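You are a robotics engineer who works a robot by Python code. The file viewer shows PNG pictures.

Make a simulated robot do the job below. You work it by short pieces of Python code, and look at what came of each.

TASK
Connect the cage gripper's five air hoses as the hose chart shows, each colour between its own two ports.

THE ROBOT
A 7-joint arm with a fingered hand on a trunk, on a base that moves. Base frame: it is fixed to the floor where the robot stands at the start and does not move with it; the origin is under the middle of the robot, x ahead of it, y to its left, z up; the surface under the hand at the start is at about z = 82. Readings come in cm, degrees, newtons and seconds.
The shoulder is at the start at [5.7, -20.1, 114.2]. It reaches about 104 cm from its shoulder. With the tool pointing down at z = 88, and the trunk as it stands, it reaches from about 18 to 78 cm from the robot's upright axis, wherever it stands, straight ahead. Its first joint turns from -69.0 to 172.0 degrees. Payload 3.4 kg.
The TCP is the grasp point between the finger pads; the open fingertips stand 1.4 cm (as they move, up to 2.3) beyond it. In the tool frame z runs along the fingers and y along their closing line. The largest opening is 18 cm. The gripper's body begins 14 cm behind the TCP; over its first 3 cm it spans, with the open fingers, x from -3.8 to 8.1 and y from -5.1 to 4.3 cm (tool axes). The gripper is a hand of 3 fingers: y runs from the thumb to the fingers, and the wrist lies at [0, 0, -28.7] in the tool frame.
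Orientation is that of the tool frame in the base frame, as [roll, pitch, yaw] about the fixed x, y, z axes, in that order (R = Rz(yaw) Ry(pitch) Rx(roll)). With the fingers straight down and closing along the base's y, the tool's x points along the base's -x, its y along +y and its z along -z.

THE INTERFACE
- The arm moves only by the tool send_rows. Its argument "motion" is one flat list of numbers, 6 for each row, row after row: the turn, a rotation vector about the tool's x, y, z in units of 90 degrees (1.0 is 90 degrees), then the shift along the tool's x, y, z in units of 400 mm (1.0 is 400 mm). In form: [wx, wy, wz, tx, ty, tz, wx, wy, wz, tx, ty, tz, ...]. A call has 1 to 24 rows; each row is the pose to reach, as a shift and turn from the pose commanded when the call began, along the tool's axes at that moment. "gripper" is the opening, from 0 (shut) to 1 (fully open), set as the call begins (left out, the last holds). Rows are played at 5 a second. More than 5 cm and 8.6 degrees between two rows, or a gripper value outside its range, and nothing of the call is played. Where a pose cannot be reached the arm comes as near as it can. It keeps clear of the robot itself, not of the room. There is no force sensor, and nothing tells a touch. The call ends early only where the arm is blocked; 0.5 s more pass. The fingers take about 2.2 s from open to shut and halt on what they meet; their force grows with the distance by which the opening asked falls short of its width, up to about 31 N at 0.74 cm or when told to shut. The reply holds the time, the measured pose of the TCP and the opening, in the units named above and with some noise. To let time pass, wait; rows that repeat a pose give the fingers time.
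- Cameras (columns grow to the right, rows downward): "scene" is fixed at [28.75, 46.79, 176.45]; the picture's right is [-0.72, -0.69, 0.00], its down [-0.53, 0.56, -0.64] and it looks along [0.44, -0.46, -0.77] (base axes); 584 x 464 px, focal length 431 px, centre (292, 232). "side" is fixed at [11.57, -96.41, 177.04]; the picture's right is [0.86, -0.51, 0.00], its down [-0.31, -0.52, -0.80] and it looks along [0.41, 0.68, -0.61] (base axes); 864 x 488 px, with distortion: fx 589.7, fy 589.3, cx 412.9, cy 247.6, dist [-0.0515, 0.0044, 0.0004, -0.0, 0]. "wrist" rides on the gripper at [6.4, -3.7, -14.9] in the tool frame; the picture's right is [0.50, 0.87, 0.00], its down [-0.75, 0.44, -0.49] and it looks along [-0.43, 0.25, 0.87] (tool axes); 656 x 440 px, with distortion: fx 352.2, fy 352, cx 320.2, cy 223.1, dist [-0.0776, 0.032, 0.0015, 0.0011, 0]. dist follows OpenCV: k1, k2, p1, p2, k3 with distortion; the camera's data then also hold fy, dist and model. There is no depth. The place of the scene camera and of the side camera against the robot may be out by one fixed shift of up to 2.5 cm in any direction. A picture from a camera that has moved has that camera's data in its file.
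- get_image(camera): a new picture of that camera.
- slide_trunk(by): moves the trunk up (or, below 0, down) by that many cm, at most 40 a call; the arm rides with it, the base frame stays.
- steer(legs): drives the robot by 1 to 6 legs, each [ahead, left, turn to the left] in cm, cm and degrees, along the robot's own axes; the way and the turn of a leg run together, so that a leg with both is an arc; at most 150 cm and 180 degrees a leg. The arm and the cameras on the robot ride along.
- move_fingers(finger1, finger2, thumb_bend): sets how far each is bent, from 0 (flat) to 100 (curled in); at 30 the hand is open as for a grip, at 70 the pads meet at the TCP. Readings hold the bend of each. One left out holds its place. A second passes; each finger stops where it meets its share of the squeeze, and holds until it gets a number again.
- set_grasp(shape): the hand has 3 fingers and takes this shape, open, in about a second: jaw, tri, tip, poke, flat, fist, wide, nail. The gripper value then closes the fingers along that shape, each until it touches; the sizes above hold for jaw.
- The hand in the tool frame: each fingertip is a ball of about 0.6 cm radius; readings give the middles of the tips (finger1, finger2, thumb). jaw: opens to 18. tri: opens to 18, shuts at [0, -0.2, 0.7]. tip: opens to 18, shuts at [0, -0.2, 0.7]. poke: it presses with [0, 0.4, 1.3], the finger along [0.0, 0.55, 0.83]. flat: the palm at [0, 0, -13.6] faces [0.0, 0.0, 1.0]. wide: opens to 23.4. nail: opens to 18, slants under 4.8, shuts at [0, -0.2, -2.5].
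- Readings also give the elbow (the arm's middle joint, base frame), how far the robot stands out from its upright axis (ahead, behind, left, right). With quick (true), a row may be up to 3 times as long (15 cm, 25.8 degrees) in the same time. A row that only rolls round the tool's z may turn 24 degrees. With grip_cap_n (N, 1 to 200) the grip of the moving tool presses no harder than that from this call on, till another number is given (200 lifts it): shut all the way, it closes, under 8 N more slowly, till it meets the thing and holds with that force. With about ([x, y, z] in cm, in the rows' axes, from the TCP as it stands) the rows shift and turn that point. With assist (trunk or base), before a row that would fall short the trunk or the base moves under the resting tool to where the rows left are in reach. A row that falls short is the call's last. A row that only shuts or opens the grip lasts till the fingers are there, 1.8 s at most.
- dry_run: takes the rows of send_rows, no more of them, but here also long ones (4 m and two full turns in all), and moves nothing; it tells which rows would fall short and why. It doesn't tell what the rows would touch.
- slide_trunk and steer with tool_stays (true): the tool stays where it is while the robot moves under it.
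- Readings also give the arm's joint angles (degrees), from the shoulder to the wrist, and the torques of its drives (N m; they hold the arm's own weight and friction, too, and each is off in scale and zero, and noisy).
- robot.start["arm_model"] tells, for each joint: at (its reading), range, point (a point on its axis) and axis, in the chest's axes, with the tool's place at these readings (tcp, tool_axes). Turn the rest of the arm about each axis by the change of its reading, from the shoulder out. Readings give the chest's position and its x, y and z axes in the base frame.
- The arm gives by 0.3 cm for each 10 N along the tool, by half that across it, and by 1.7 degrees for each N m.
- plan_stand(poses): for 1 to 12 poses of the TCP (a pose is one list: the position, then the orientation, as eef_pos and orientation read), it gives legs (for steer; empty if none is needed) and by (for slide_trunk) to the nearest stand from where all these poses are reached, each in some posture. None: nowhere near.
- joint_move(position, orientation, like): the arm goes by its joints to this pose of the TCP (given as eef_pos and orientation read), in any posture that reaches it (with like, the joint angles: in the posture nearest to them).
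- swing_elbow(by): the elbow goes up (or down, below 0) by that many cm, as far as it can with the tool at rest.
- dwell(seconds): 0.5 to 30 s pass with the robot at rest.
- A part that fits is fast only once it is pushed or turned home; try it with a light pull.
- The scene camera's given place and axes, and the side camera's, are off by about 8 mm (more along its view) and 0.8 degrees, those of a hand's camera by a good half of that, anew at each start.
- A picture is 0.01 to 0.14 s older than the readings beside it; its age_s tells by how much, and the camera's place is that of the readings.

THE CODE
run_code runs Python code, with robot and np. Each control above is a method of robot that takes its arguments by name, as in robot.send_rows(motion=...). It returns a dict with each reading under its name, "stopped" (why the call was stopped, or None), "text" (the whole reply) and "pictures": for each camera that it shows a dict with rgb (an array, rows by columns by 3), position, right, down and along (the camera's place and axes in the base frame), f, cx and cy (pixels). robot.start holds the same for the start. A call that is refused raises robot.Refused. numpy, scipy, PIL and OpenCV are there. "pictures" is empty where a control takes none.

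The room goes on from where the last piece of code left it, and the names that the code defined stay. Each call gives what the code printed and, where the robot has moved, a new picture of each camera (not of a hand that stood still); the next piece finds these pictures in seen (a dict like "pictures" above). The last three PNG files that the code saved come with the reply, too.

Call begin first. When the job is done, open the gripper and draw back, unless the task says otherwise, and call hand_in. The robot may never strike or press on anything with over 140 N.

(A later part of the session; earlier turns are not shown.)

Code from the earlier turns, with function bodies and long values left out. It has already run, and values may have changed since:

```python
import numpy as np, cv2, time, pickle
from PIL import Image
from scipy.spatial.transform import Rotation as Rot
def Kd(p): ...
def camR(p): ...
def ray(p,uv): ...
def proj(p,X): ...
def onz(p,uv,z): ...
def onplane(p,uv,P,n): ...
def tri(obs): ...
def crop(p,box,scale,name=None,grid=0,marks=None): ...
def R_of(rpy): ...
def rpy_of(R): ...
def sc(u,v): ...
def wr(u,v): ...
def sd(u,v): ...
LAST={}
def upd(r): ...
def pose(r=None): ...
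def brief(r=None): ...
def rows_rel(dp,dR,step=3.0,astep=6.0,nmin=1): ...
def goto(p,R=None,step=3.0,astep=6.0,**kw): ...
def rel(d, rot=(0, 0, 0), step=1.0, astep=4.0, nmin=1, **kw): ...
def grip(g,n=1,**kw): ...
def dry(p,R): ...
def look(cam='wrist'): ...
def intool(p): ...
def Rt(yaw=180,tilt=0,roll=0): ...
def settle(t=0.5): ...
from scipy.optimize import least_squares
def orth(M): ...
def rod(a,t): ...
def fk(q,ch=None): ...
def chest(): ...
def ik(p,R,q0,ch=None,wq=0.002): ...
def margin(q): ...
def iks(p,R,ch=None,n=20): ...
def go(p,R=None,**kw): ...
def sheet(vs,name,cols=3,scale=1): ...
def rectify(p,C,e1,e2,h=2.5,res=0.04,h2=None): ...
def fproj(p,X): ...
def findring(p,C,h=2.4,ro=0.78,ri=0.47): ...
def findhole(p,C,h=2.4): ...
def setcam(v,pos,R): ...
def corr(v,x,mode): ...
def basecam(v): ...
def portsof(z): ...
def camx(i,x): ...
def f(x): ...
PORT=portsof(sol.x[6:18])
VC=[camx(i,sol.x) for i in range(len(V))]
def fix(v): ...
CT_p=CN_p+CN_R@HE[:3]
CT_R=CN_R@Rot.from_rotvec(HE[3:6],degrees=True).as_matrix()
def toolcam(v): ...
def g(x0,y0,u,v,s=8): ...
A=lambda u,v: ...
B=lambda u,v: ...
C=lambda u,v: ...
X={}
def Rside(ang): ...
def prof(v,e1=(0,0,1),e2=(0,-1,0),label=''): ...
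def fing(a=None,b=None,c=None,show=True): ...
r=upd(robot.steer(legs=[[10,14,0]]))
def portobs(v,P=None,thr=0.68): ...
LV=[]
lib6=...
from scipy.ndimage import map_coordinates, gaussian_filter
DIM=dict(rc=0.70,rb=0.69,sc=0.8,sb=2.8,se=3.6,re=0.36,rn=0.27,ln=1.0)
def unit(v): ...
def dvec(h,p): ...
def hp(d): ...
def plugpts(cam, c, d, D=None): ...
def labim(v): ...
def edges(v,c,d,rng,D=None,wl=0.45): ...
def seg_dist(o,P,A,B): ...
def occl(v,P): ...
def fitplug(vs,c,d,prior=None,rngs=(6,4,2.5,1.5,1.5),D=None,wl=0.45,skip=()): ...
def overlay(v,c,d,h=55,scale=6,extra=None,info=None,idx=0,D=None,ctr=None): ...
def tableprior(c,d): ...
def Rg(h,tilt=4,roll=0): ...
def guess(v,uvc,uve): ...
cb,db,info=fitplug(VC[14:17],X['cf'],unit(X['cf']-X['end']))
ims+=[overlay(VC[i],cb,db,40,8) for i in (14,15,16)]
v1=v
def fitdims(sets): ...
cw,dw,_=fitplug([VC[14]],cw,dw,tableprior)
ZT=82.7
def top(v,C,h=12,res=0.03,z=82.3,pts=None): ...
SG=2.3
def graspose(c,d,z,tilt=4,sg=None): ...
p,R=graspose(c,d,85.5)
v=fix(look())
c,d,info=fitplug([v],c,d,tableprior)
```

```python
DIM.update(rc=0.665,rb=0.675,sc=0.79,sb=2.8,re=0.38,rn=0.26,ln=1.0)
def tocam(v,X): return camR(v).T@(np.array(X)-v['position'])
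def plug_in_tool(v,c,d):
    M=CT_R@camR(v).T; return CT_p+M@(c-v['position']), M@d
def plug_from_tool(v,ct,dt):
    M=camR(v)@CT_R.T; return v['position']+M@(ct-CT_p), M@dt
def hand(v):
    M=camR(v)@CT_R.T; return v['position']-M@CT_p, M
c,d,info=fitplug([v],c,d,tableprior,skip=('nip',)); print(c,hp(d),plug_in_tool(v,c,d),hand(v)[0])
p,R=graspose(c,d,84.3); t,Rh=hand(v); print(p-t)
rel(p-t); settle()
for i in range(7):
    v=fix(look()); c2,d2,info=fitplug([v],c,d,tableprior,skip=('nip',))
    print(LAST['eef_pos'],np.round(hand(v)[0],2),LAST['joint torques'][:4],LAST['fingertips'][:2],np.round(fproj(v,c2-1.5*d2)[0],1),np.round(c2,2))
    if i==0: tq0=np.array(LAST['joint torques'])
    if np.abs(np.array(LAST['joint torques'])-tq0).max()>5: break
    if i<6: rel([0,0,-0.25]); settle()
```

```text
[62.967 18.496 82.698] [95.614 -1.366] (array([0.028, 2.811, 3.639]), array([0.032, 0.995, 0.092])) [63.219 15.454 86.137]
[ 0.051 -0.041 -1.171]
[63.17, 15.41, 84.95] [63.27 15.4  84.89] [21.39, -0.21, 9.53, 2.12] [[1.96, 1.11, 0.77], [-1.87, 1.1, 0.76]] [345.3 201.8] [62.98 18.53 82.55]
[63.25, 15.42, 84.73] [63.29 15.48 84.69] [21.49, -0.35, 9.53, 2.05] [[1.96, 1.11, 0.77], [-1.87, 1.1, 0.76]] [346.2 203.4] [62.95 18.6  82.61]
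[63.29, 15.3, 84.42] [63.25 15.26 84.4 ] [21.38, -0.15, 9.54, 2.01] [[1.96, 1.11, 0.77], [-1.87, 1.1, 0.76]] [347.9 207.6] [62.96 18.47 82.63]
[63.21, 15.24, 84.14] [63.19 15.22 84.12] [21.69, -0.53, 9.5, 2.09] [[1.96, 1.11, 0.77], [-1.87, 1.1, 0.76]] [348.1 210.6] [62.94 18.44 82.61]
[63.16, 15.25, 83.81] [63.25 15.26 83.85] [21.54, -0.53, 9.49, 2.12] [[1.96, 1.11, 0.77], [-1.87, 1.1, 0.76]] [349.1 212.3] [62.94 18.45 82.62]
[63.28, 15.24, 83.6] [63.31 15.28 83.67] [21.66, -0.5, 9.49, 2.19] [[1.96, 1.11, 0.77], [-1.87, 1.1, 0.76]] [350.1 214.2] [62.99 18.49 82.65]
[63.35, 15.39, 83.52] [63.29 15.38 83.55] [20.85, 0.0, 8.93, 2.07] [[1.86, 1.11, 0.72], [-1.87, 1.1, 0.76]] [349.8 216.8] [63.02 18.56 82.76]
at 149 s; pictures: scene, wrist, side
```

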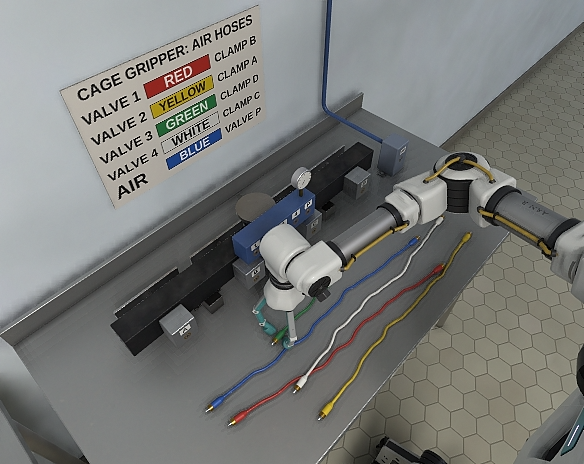

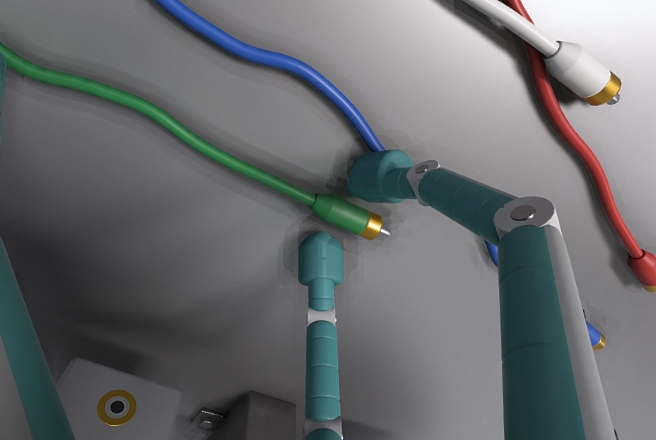

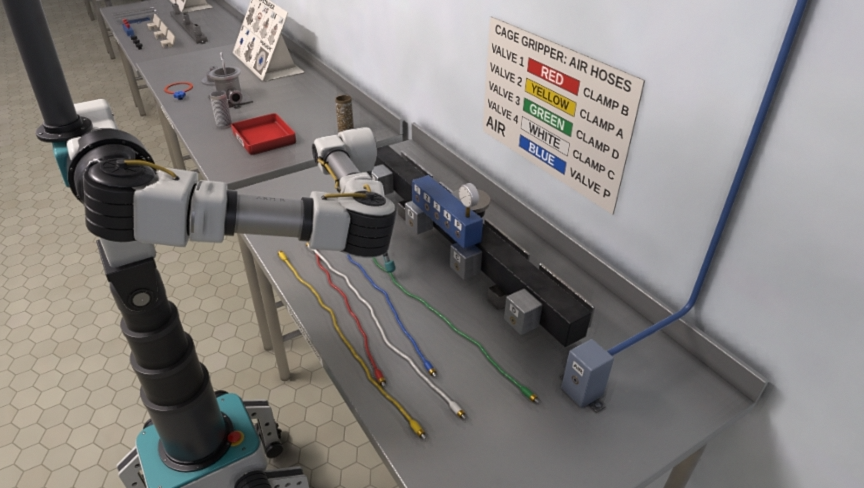

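```python
rel([0,0,0.12]); settle(); v=fix(look()); c2,d2,info=fitplug([v],c,d,tableprior,skip=('nip',)); print(plug_in_tool(v,c2,d2)); v_pre=v
print(LAST['joint torques'])
fing(70,70); settle(1.0); print(LAST['text'])
v=fix(look()); c3,d3,info=fitplug([v],c2,d2,tableprior,skip=('nip',)); print(plug_in_tool(v,c3,d3),c3,hp(d3),info['inl'],info['n'])
sheet([overlay(v_pre,c2,d2,55,6),overlay(v,c3,d3,55,6)],'a.png',2)
```

```text
(array([0.115, 3.144, 1.058]), array([0.023, 0.995, 0.096]))
[21.38, -0.51, 9.46, 2.07, -0.87, 0.08, -0.09]
(70, 70, None) [[1.0, 0.4, 0.89], [-1.03, 0.33, 0.93], [0.01, -13.74, -1.48]] [68.0, 68.0, 0.0] None
t: 152.8
eef_pos: [63.2, 15.35, 83.62]
orientation: [176.0, -0.4, -176.3]
grip_width: 12.91
shape: fingers
bend: [68.0, 68.0, 0.0]
fingertips: [[1.0, 0.4, 0.89], [-1.03, 0.33, 0.93], [0.01, -13.74, -1.48]]
joint angles: [76.8, 24.9, -92.5, 104.4, 75.8, -81.3, -13.4]
joint torques: [19.94, 0.79, 7.96, 1.67, -0.64, -0.36, -0.1]
elbow: [47.89, -19.35, 116.37]
trunk travel left (down, up): [-36.7, 17.6]
robot x, y, heading: [10.02, 14.15, 0.0]
stands out: [59.1, 27.7, 26.5, 40.0]
chest position: [11.22, 13.47, 126.1]
chest axes: [[0.9995, -0.0006, -0.0307], [0.0007, 1.0, 0.0026], [0.0307, -0.0026, 0.9995]]
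(array([-0.036,  2.808,  1.214]), array([-0.01 ,  0.995,  0.096])) [63.087 18.245 82.596] [93.173 -1.467] 47 47
at 153 s; pictures: scene, wrist, side, a.png
```

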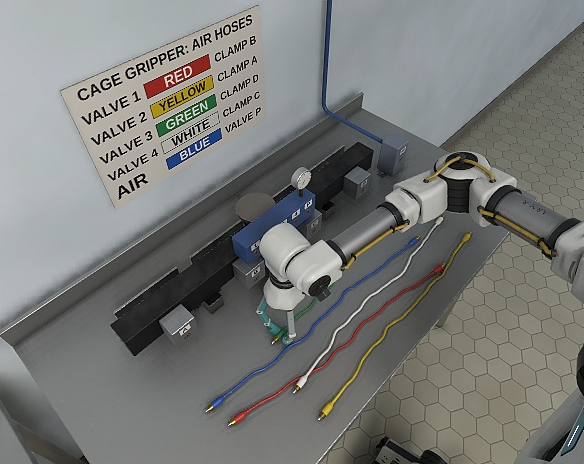

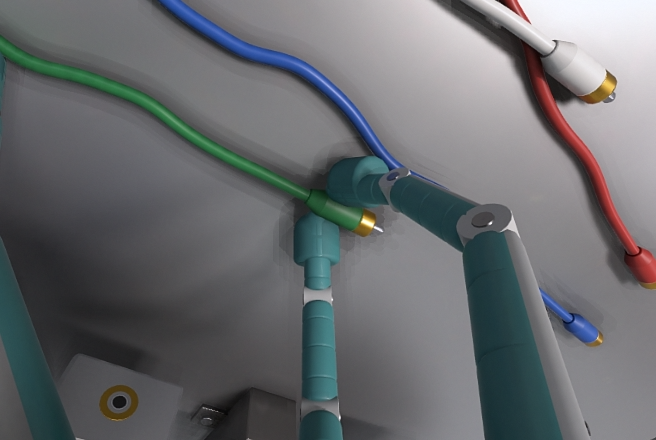

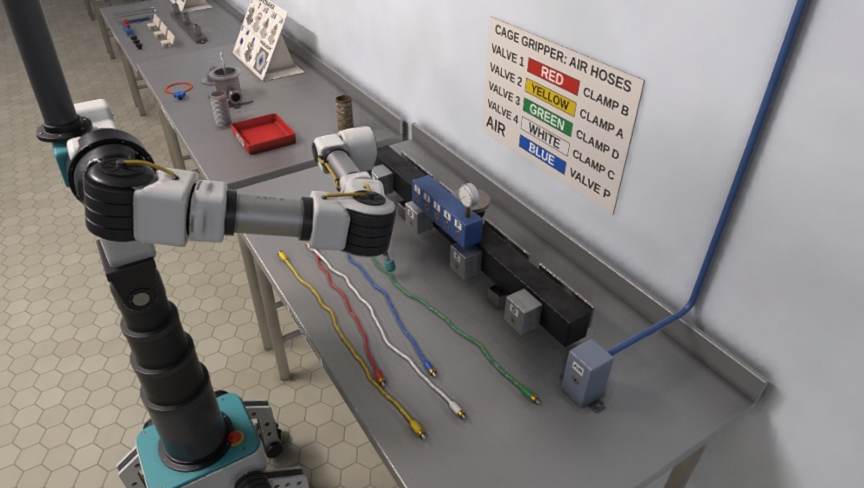

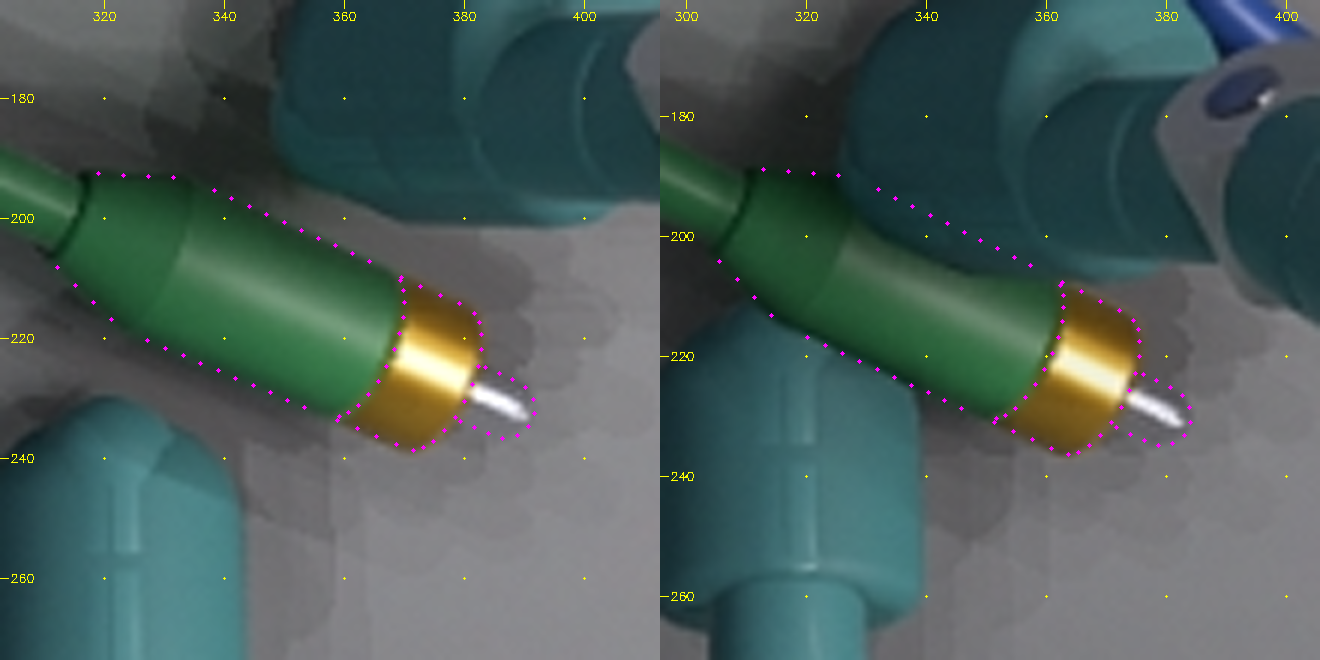

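```python
HP={}
def handfit(v,ct=None,dt=None,rngs=(6,4,2.5,1.5,1.5),ref=None,sig=0.05,wl=0.45):
    ct=HP['c'] if ct is None else ct; dt=HP['d'] if dt is None else dt
    ref=HP['ref'] if ref is None else ref
    c,d=plug_from_tool(v,ct,dt)
    def prior(c,d):
        a,b=plug_in_tool(v,c,d); g=a+b*(ref[1]-a[1])/b[1]
        return np.array([(g[0]-ref[0])/0.15,(g[2]-ref[2])/sig])
    c,d,info=fitplug([v],c,d,prior,rngs=rngs,skip=('nip',),wl=wl)
    ct,dt=plug_in_tool(v,c,d); HP.update(c=ct,d=dt)
    print('in hand c',ct,'yaw/pitch %.1f %.1f'%(np.degrees(np.arctan2(-dt[0],dt[1])),np.degrees(np.arcsin(-dt[2]))),'| world c',c,'hp',hp(d),'inl',info['inl'],info['n'],'sd',info['sd'])
    return c,d
ct,dt=plug_in_tool(v,c3,d3); HP.update(c=ct,d=dt,ref=np.array([0,0.37,0.98]))
ims=[]
for dz in (1.0,2.0,3.0,4.0):
    rel([0,0,dz],step=0.5); settle(); v=fix(look()); c,d=handfit(v); print(LAST['fingertips'][:2]); ims.append(overlay(v,c,d,55,6))
sheet(ims,'a.png',2)
```

```text
in hand c [-0.025  2.78   1.245] yaw/pitch 0.8 -6.1 | world c [63.189 18.124 83.455] hp [92.898 -2.196] inl 47 47 sd [0.019 0.022 0.043 0.429 0.898]
[[1.0, 0.4, 0.89], [-1.03, 0.33, 0.93]]
in hand c [-0.001  2.762  1.171] yaw/pitch 0.5 -5.0 | world c [63.005 18.068 85.591] hp [93.233 -1.011] inl 47 48 sd [0.018 0.021 0.042 0.429 0.913]
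[[1.0, 0.4, 0.89], [-1.03, 0.33, 0.93]]
in hand c [0.011 2.76  1.118] yaw/pitch 0.3 -4.0 | world c [63.036 18.173 88.607] hp [93.382 -0.029] inl 45 46 sd [0.019 0.021 0.043 0.454 0.949]
[[1.0, 0.4, 0.89], [-1.03, 0.33, 0.93]]
in hand c [0.009 2.764 1.094] yaw/pitch 0.3 -3.3 | world c [63.075 18.112 92.652] hp [93.337  0.658] inl 42 43 sd [0.02  0.021 0.043 0.457 0.94 ]
[[1.0, 0.4, 0.89], [-1.03, 0.33, 0.93]]
at 161 s; pictures: scene, wrist, side, a.png
```

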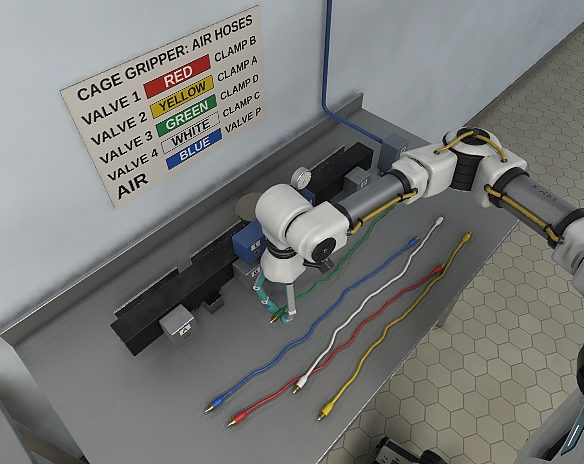

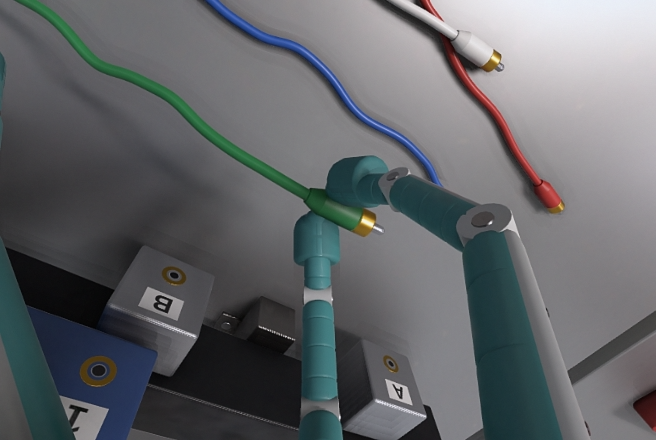

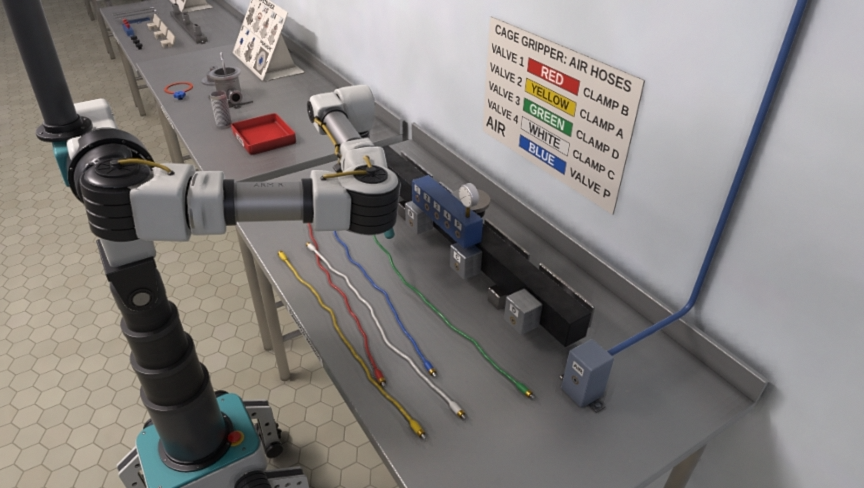

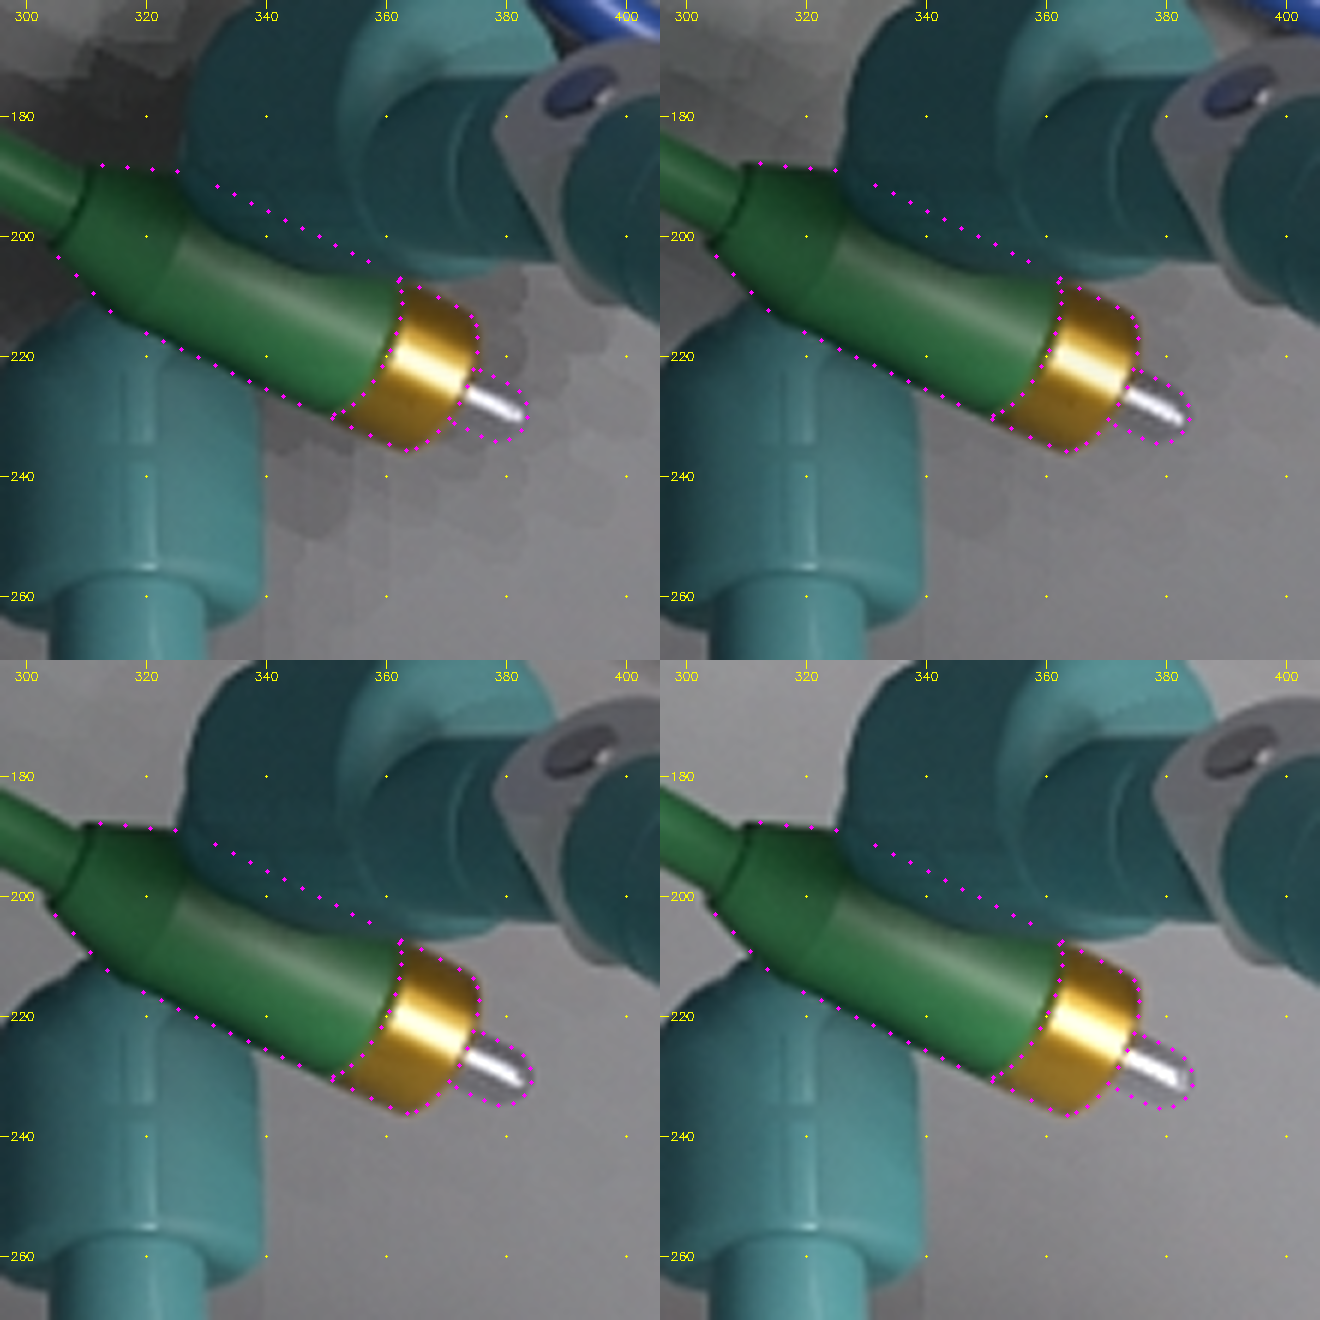

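```python
go((62,20.5,94),Rg(90),step=2)
go((64,6,96.6),Rg(45),step=2,astep=5)
go((70.5,0.85,96.6),Rg(0),step=2,astep=5); settle(); brief()
v=fix(look()); c,d=handfit(v)
def ringpts(k,r=0.9,n=24):
    a=np.linspace(0,2*np.pi,n,endpoint=False); return PORT[k]+np.stack([0*a,r*np.cos(a),r*np.sin(a)],1)
ob=portobs(v)
for k,uv,sc_ in ob: print(k,round(sc_,2),uv-proj(v,PORT[k]),onplane(v,uv,PORT[k],[1,0,0])-PORT[k])
Image.fromarray(overlay(v,c,d,75,7,extra=np.vstack([ringpts('3'),ringpts('3',0.3,10)]),ctr=c)).save('a.png')
```

```text
t 167.5 pos [70.39, 0.88, 96.59] rpy [175.9, 0.0, 89.9] w 12.89 stop None q [85.2, 37.8, -83.5, 104.8, 81.8, -92.3, 66.5]
in hand c [0.033 2.766 1.011] yaw/pitch -0.5 -0.6 | world c [73.333  0.802 95.788] hp [0.413 3.516] inl 46 46 sd [0.019 0.022 0.047 0.504 1.074]
B 0.92 [0.295 0.142] [ 0.    -0.005  0.05 ]
1 0.89 [0.767 0.858] [ 0.    -0.021  0.085]
2 0.86 [0.166 1.121] [ 0.    -0.033  0.07 ]
3 0.91 [-0.051  1.233] [ 0.    -0.039  0.069]
4 0.9 [-0.238  1.147] [ 0.    -0.045  0.056]
at 168 s; pictures: scene, wrist, side, a.png
```

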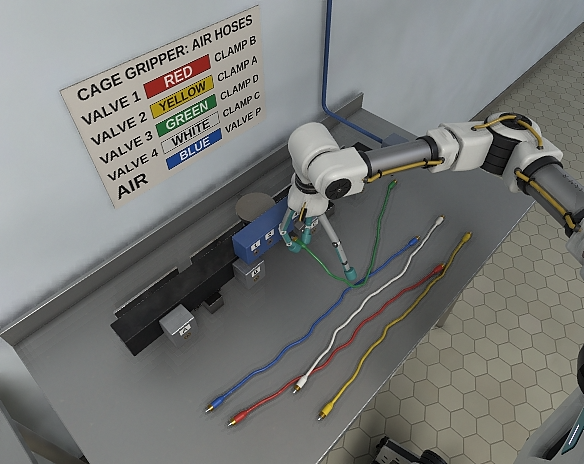

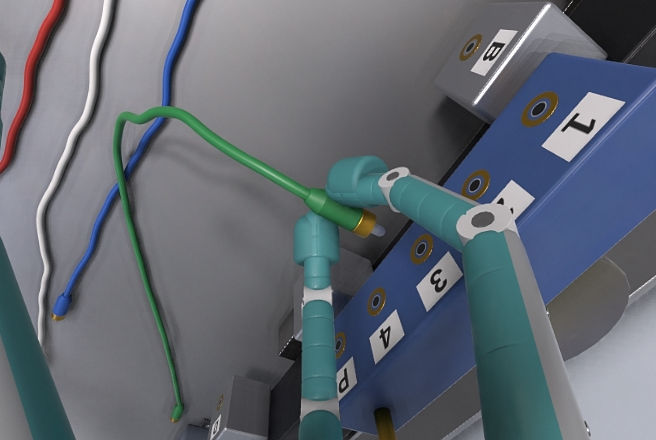

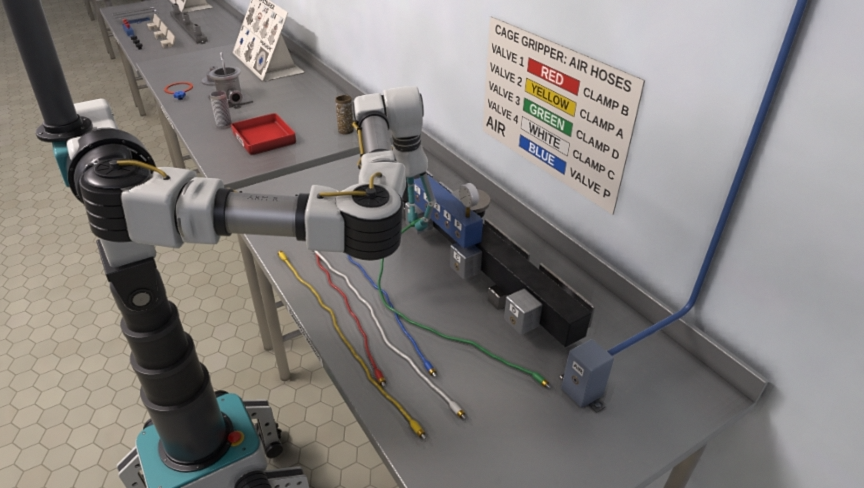

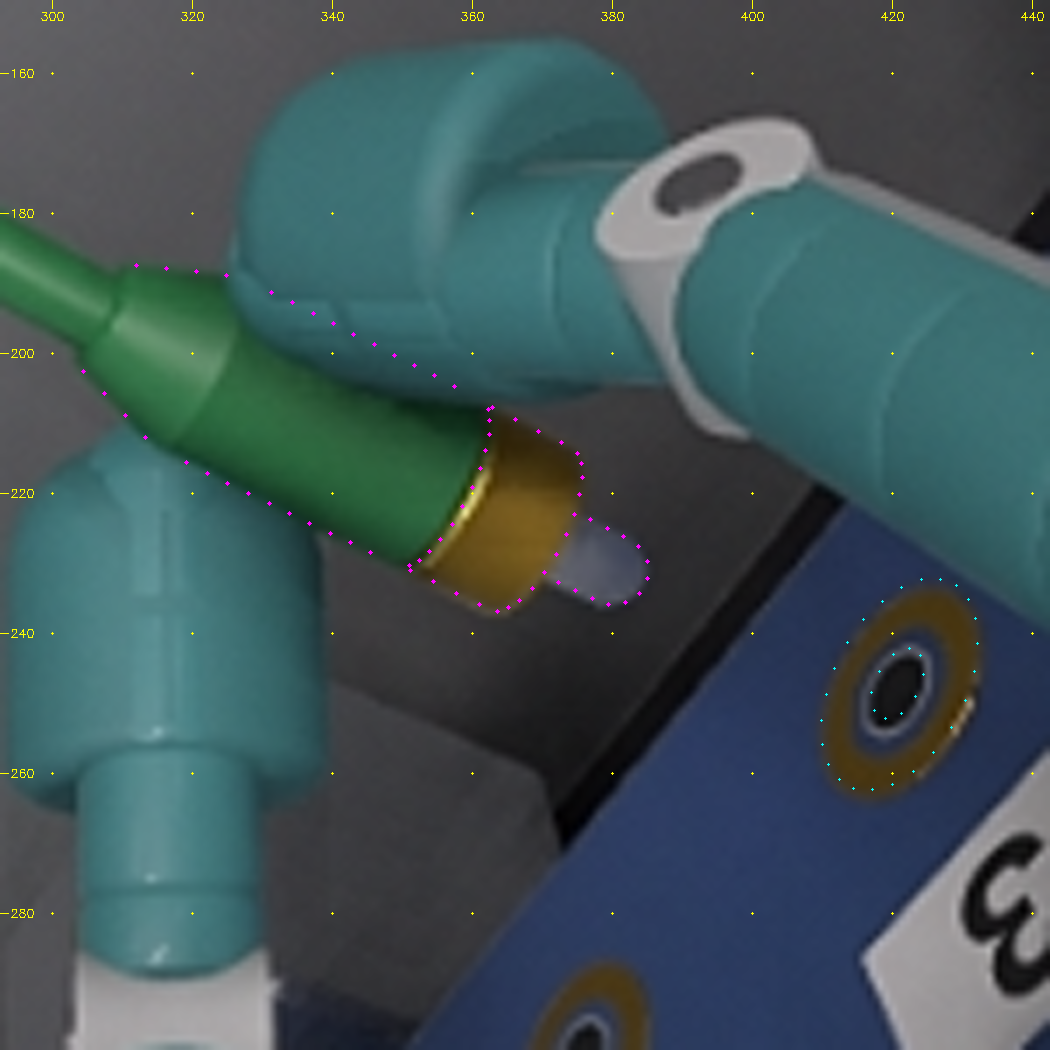

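```python
USED=set()
def locate(v,verbose=True,thr=0.8,excl=()):
    ob=[]
    for k in PORT:
        if k in USED or k in excl: continue
        a=np.linspace(0,2*np.pi,8,endpoint=False); ring=PORT[k]+0.5*np.stack([0*a,np.cos(a),np.sin(a)],1)
        if occl(v,ring).any(): continue
        uv,sc_,im=findhole(v,PORT[k],h=1.8)
        if uv is not None and sc_>thr and np.linalg.norm(uv-proj(v,PORT[k]))<6: ob.append((k,uv))
    p0,R0=np.array(v['position']),camR(v)
    mk=lambda x:setcam(v,p0+x[:3],Rot.from_rotvec(x[3:],degrees=True).as_matrix()@R0)
    def f(x):
        q=mk(x); return np.concatenate([(fproj(q,PORT[k])[0]-uv)/0.2 for k,uv in ob]+[x[:3]/0.08,x[3:]/0.1])
    s=least_squares(f,np.zeros(6),loss='soft_l1',f_scale=2)
    if verbose: print('locate',[k for k,_ in ob],s.x,'res',np.round(s.fun[:-6]*0.2,2))
    return mk(s.x)
AXP=dvec(-0.1,0)
def measure(k,excl=(),**kw):
    v=locate(fix(look()),excl=excl); c,d=handfit(v,**kw); tip=c+d*0.8
    print('  port',k,'collar gap %.2f'%(PORT[k][0]-c[0]),'tip off y,z',(tip-PORT[k])[1:],'collar off',(c-PORT[k])[1:],'hp',hp(d))
    return v,c,d
def align(k,v,c,d,gap,rot=True,off=(0,0),step=0.7):
    t,Rh=hand(v); rv=np.zeros(3)
    if rot:
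        ax=np.cross(d,AXP); rv=unit(ax)*np.degrees(np.arcsin(np.linalg.norm(ax)))
    dR=Rot.from_rotvec(rv,degrees=True).as_matrix(); tip=c+d*0.8
    tgt=PORT[k]-AXP*(gap-0.8)+np.array([0,off[0],off[1]])
    tn=tgt-dR@(tip-t); print('  move',tn-t,'rot',rv)
    return rel(tn-t,rv,step=step,astep=2.5)
def pview(v,c,d,k,h=60,s=6): return overlay(v,c,d,h,s,extra=np.vstack([ringpts(k),ringpts(k,0.3,10)]),ctr=c-0.5*d)
ims=[]
v,c,d=measure('3'); align('3',v,c,d,2.0); settle()
v,c,d=measure('3'); ims.append(pview(v,c,d,'3')); align('3',v,c,d,1.4,rot=False); settle()
v,c,d=measure('3'); ims.append(pview(v,c,d,'3'))
sheet(ims,'a.png',2); print(LAST['joint torques'],LAST['t'])
```

```text
locate ['B', '1', '3', '4'] [ 0.014  0.028 -0.103 -0.04  -0.016  0.028] res [ 0.03  0.08 -0.06 -0.06  0.04 -0.07  0.01  0.05]
in hand c [0.035 2.763 1.007] yaw/pitch -0.5 -0.7 | world c [73.351  0.826 95.694] hp [0.465 3.455] inl 44 44 sd [0.019 0.023 0.048 0.514 1.08 ]
  port 3 collar gap 3.56 tip off y,z [-0.021  0.215] collar off [-0.027  0.167] hp [0.465 3.455]
  move [1.61  0.058 0.002] rot [ 0.006  3.455 -0.564]
locate ['B', '1', '3', '4'] [-0.018  0.042 -0.057 -0.09  -0.052  0.032] res [ 0.07  0.15 -0.07 -0.12  0.03 -0.13 -0.    0.15]
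in hand c [0.037 2.765 1.006] yaw/pitch -0.6 -0.5 | world c [74.977  0.91  95.565] hp [-0.027  0.482] inl 46 46 sd [0.017 0.022 0.048 0.503 1.088]
  port 3 collar gap 1.93 tip off y,z [0.056 0.045] collar off [0.056 0.038] hp [-0.027  0.482]
  move [ 0.53  -0.055 -0.045] rot [0. 0. 0.]
locate ['B', '1', '2', '3', '4'] [-0.09   0.086 -0.009 -0.034  0.003  0.062] res [-0.02  0.13  0.02 -0.24 -0.   -0.   -0.08  0.33  0.08 -0.17]
in hand c [0.042 2.764 0.982] yaw/pitch -0.7 0.1 | world c [75.496  0.838 95.498] hp [0.122 1.065] inl 44 45 sd [0.017 0.023 0.05  0.529 1.145]
  port 3 collar gap 1.41 tip off y,z [-0.014 -0.015] collar off [-0.015 -0.03 ] hp [0.122 1.065]
[22.59, -0.04, 9.68, 0.62, -0.96, 0.12, -0.12] 170.3
at 170 s; pictures: scene, wrist, side, a.png
```

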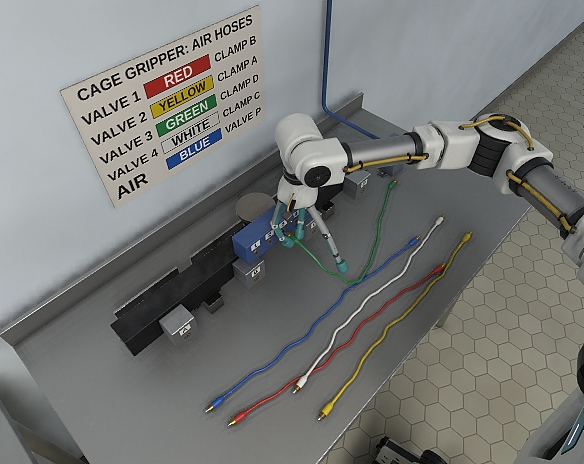

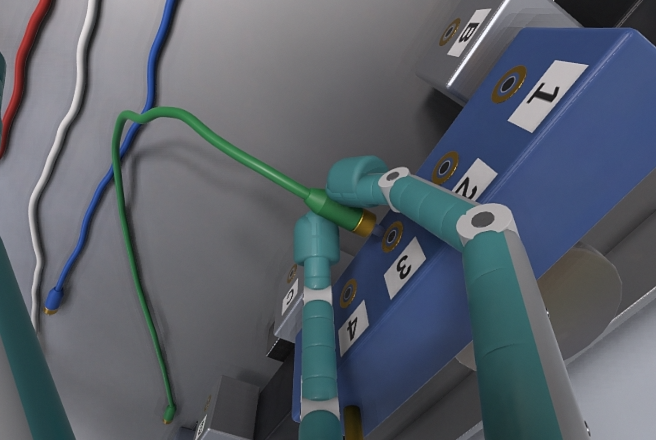

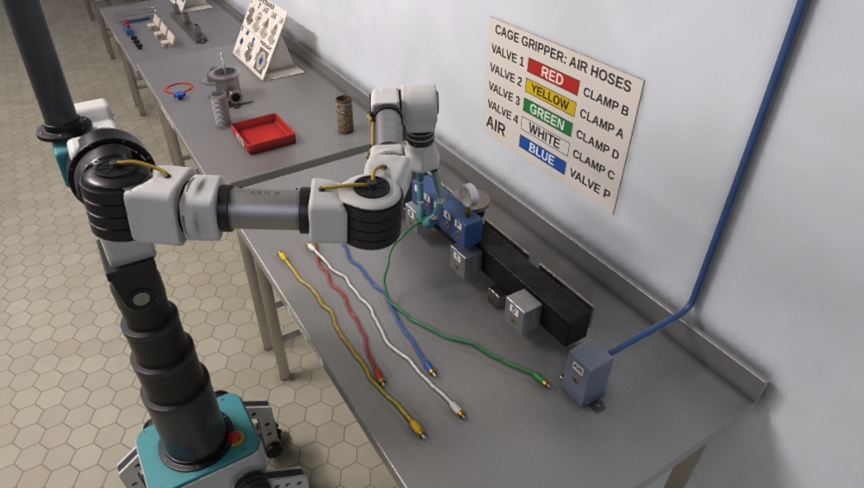

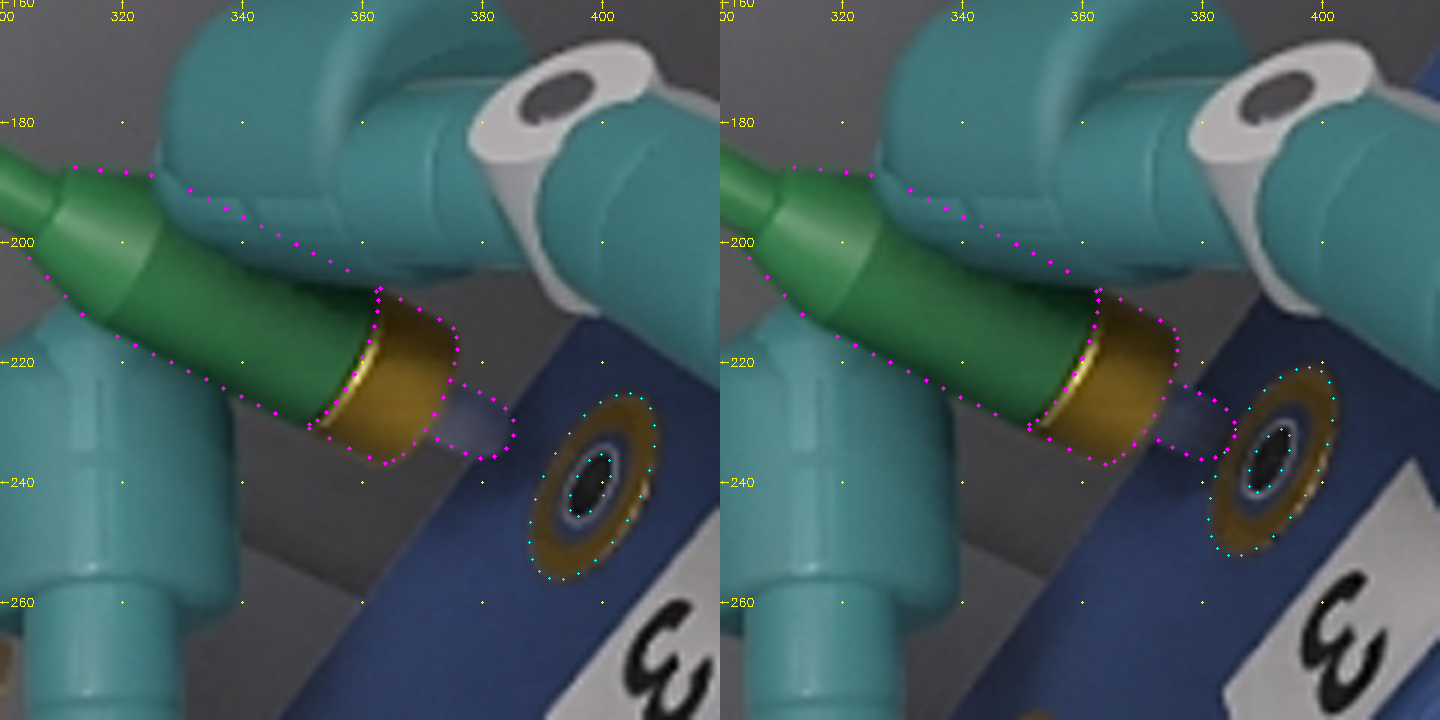

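```python
def jac(q):
    q=np.array(q,float); p0,R0,_=fk(q); J=np.zeros((3,7))
    for i in range(7):
        dq=q.copy(); dq[i]+=0.01; J[:,i]=(fk(dq)[0]-p0)/100/np.radians(0.01)
    return J
def force(tq0):
    J=jac(LAST['joint angles']); dt=np.array(LAST['joint torques'])-tq0; W=np.array([1,1,1,1,3,3,3.])
    return np.linalg.lstsq(J.T*W[:,None],dt*W,rcond=None)[0]
tq0=np.array(LAST['joint torques']); ims=[]
for i in range(6):
    rel([0.25,0,0]); settle(); v,c,d=measure('3',excl=('3',),rngs=(2.5,1.5,1.5)); F=force(tq0); print('F',F,LAST['eef_pos'],LAST['fingertips'][:2]); ims.append(pview(v,c,d,'3',45,5))
    if np.linalg.norm(F)>14: break
sheet(ims,'a.png',3)
```

```text
locate ['B', '1', '2', '4'] [-0.041  0.056 -0.019 -0.005 -0.012  0.041] res [ 0.02  0.07 -0.01 -0.16 -0.03  0.12  0.03 -0.03]
in hand c [0.079 2.762 0.931] yaw/pitch -1.5 1.3 | world c [75.76   0.913 95.495] hp [0.867 2.275] inl 43 44 sd [0.017 0.026 0.052 0.558 1.108]
  port 3 collar gap 1.15 tip off y,z [ 0.072 -0.001] collar off [ 0.06  -0.033] hp [0.867 2.275]
F [-0.714 -0.457  1.068] [72.89, 0.84, 96.37] [[1.0, 0.4, 0.89], [-1.03, 0.33, 0.93]]
locate ['B', '1', '2', '4'] [-0.045  0.031 -0.031 -0.085 -0.012  0.044] res [ 0.    0.12 -0.04 -0.13  0.03  0.01  0.01  0.03]
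in hand c [0.078 2.762 0.958] yaw/pitch -1.4 0.7 | world c [75.983  0.851 95.505] hp [0.744 1.671] inl 47 48 sd [0.017 0.023 0.049 0.512 1.088]
  port 3 collar gap 0.92 tip off y,z [0.008 0.001] collar off [-0.002 -0.023] hp [0.744 1.671]
F [-0.443 -0.681  1.046] [73.11, 0.81, 96.38] [[0.97, 0.29, 0.91], [-1.03, 0.33, 0.93]]
locate ['B', '1', '2', '4'] [ 0.002  0.108 -0.027 -0.043 -0.025  0.049] res [ 0.02  0.07 -0.09 -0.04  0.12 -0.09 -0.02  0.07]
in hand c [0.062 2.701 0.988] yaw/pitch -1.1 -0.1 | world c [76.122  0.868 95.538] hp [0.441 0.886] inl 47 48 sd [0.017 0.023 0.05  0.538 1.164]
  port 3 collar gap 0.79 tip off y,z [0.021 0.023] collar off [0.015 0.011] hp [0.441 0.886]
F [1.82  0.113 1.375] [73.32, 0.85, 96.48] [[0.97, 0.29, 0.91], [-1.03, 0.33, 0.93]]
locate ['B', '1'] [-0.031  0.045 -0.081 -0.022 -0.037  0.002] res [ 0.07  0.11 -0.05 -0.1 ]
in hand c [0.059 2.601 1.068] yaw/pitch -0.5 -2.0 | world c [76.217  0.834 95.504] hp [-0.083 -1.077] inl 47 47 sd [0.017 0.022 0.047 0.517 1.108]
  port 3 collar gap 0.69 tip off y,z [-0.021 -0.038] collar off [-0.02  -0.023] hp [-0.083 -1.077]
F [3.439 0.2   1.507] [73.47, 0.84, 96.64] [[1.11, 0.16, 0.86], [-1.02, 0.14, 0.92]]
locate ['B', '1'] [-0.039  0.099 -0.052 -0.061 -0.014  0.022] res [-0.02  0.16  0.02 -0.14]
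in hand c [0.045 2.496 1.012] yaw/pitch -0.2 -0.9 | world c [76.282  0.852 95.447] hp [-0.267 -0.092] inl 48 48 sd [0.016 0.022 0.047 0.52  1.111]
  port 3 collar gap 0.63 tip off y,z [-0.005 -0.081] collar off [-0.001 -0.08 ] hp [-0.267 -0.092]
F [4.79  0.215 1.108] [73.68, 0.83, 96.46] [[1.14, 0.14, 0.89], [-1.01, 0.08, 0.88]]
locate ['B', '1'] [-0.068  0.098 -0.035 -0.001  0.017  0.021] res [-0.01  0.06  0.   -0.07]
in hand c [0.01  2.401 0.999] yaw/pitch 0.5 -0.7 | world c [76.372  0.841 95.378] hp [-1.131  0.025] inl 49 49 sd [0.016 0.021 0.045 0.496 1.074]
  port 3 collar gap 0.54 tip off y,z [-0.029 -0.149] collar off [-0.013 -0.149] hp [-1.131  0.025]
F [5.87  0.218 1.329] [73.98, 0.85, 96.32] [[1.14, 0.14, 0.89], [-1.02, 0.05, 0.9]]
at 177 s; pictures: scene, wrist, side, a.png
```

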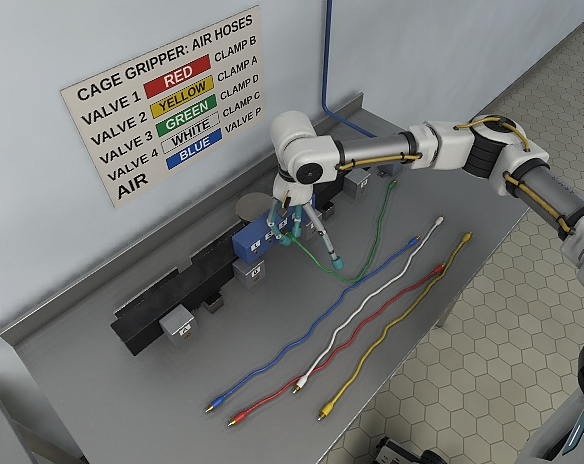

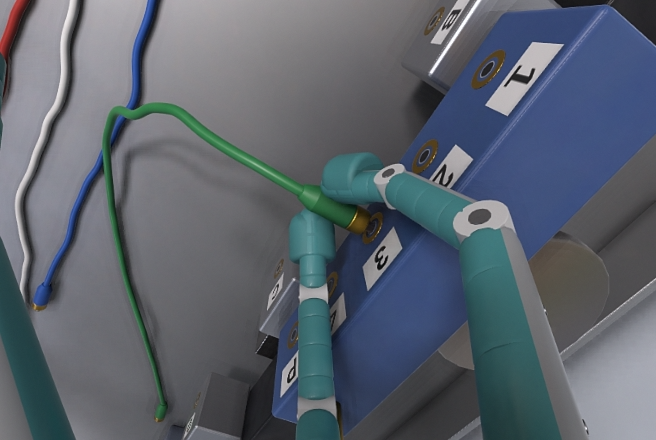

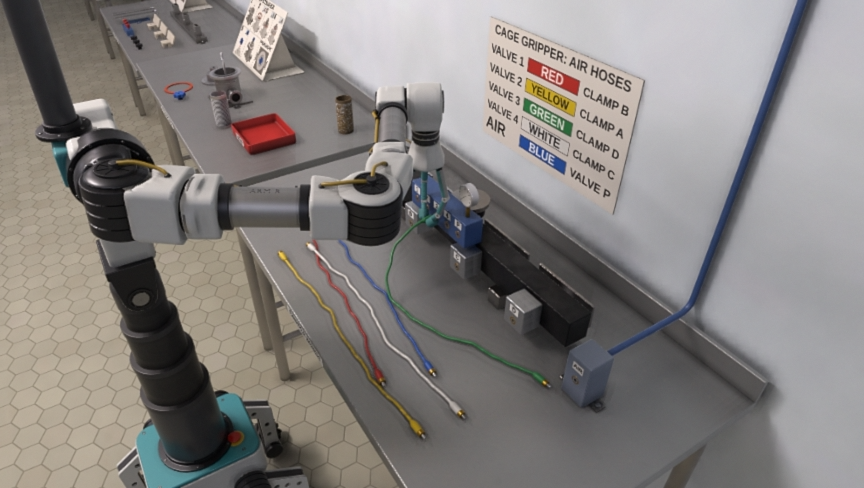

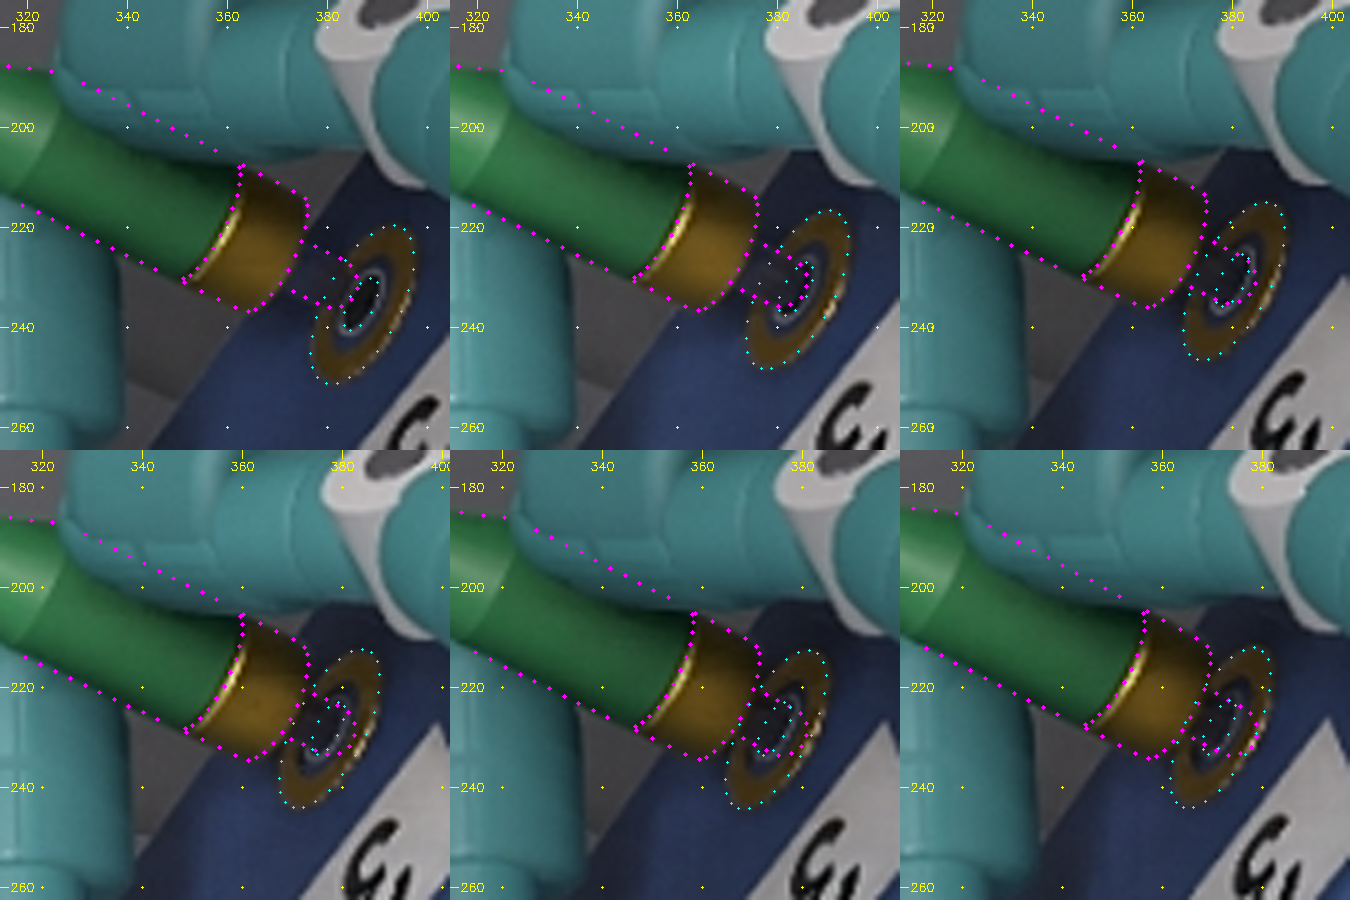

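```python
ims=[]
for i in range(4):
    rel([0.25,0,0.03]); settle(); v,c,d=measure('3',excl=('3',),rngs=(2.5,1.5,1.5)); F=force(tq0); print('F',F,LAST['eef_pos'],LAST['fingertips'][:2]); ims.append(pview(v,c,d,'3',45,7))
    if np.linalg.norm(F)>16: break
sheet(ims,'a.png',2)
```

```text
locate ['B', '1'] [-0.024  0.003 -0.025  0.018 -0.003 -0.004] res [ 0.04 -0.   -0.03 -0.  ]
in hand c [0.026 2.232 1.014] yaw/pitch 0.1 -1.8 | world c [76.428  0.843 95.422] hp [-0.791 -1.077] inl 45 50 sd [0.017 0.024 0.052 0.669 1.464]
  port 3 collar gap 0.48 tip off y,z [-0.022 -0.12 ] collar off [-0.011 -0.105] hp [-0.791 -1.077]
F [7.68  0.273 1.613] [74.09, 0.9, 96.41] [[1.16, -0.1, 0.95], [-0.9, -0.14, 0.83]]
locate ['1'] [-0.078  0.073 -0.021  0.027  0.034  0.016] res [-0.01 -0.02]
in hand c [0.011 2.096 0.999] yaw/pitch 0.0 -1.4 | world c [76.463  0.859 95.499] hp [-0.652 -0.862] inl 47 48 sd [0.017 0.025 0.056 0.697 1.574]
  port 3 collar gap 0.44 tip off y,z [-0.003 -0.04 ] collar off [ 0.006 -0.028] hp [-0.652 -0.862]
F [9.375 0.433 1.216] [74.39, 0.86, 96.52] [[1.11, -0.21, 0.91], [-1.04, -0.24, 0.8]]
locate ['1'] [ 0.008  0.048  0.01   0.021 -0.005  0.008] res [ 0.01 -0.01]
in hand c [-0.066  1.934  1.196] yaw/pitch 3.4 -8.8 | world c [76.514  0.774 95.372] hp [-3.846 -8.396] inl 45 52 sd [0.02  0.023 0.049 0.729 1.451]
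  port 3 collar gap 0.39 tip off y,z [-0.133 -0.272] collar off [-0.08  -0.155] hp [-3.846 -8.396]
F [10.689  0.575  1.446] [74.47, 0.91, 96.45] [[1.12, -0.28, 0.7], [-1.02, -0.28, 0.81]]
locate ['1', '2'] [-0.017  0.064 -0.007  0.021  0.008  0.024] res [-0.02 -0.03  0.03  0.01]
in hand c [0.005 1.917 1.1  ] yaw/pitch 1.1 -4.9 | world c [76.842  0.821 95.506] hp [-1.453 -4.389] inl 40 49 sd [0.021 0.024 0.051 0.643 1.368]
  port 3 collar gap 0.07 tip off y,z [-0.053 -0.083] collar off [-0.033 -0.021] hp [-1.453 -4.389]
F [8.267 0.215 1.762] [74.86, 0.79, 96.65] [[1.06, -0.43, 0.74], [-1.04, -0.39, 0.76]]
at 182 s; pictures: scene, wrist, side, a.png
```

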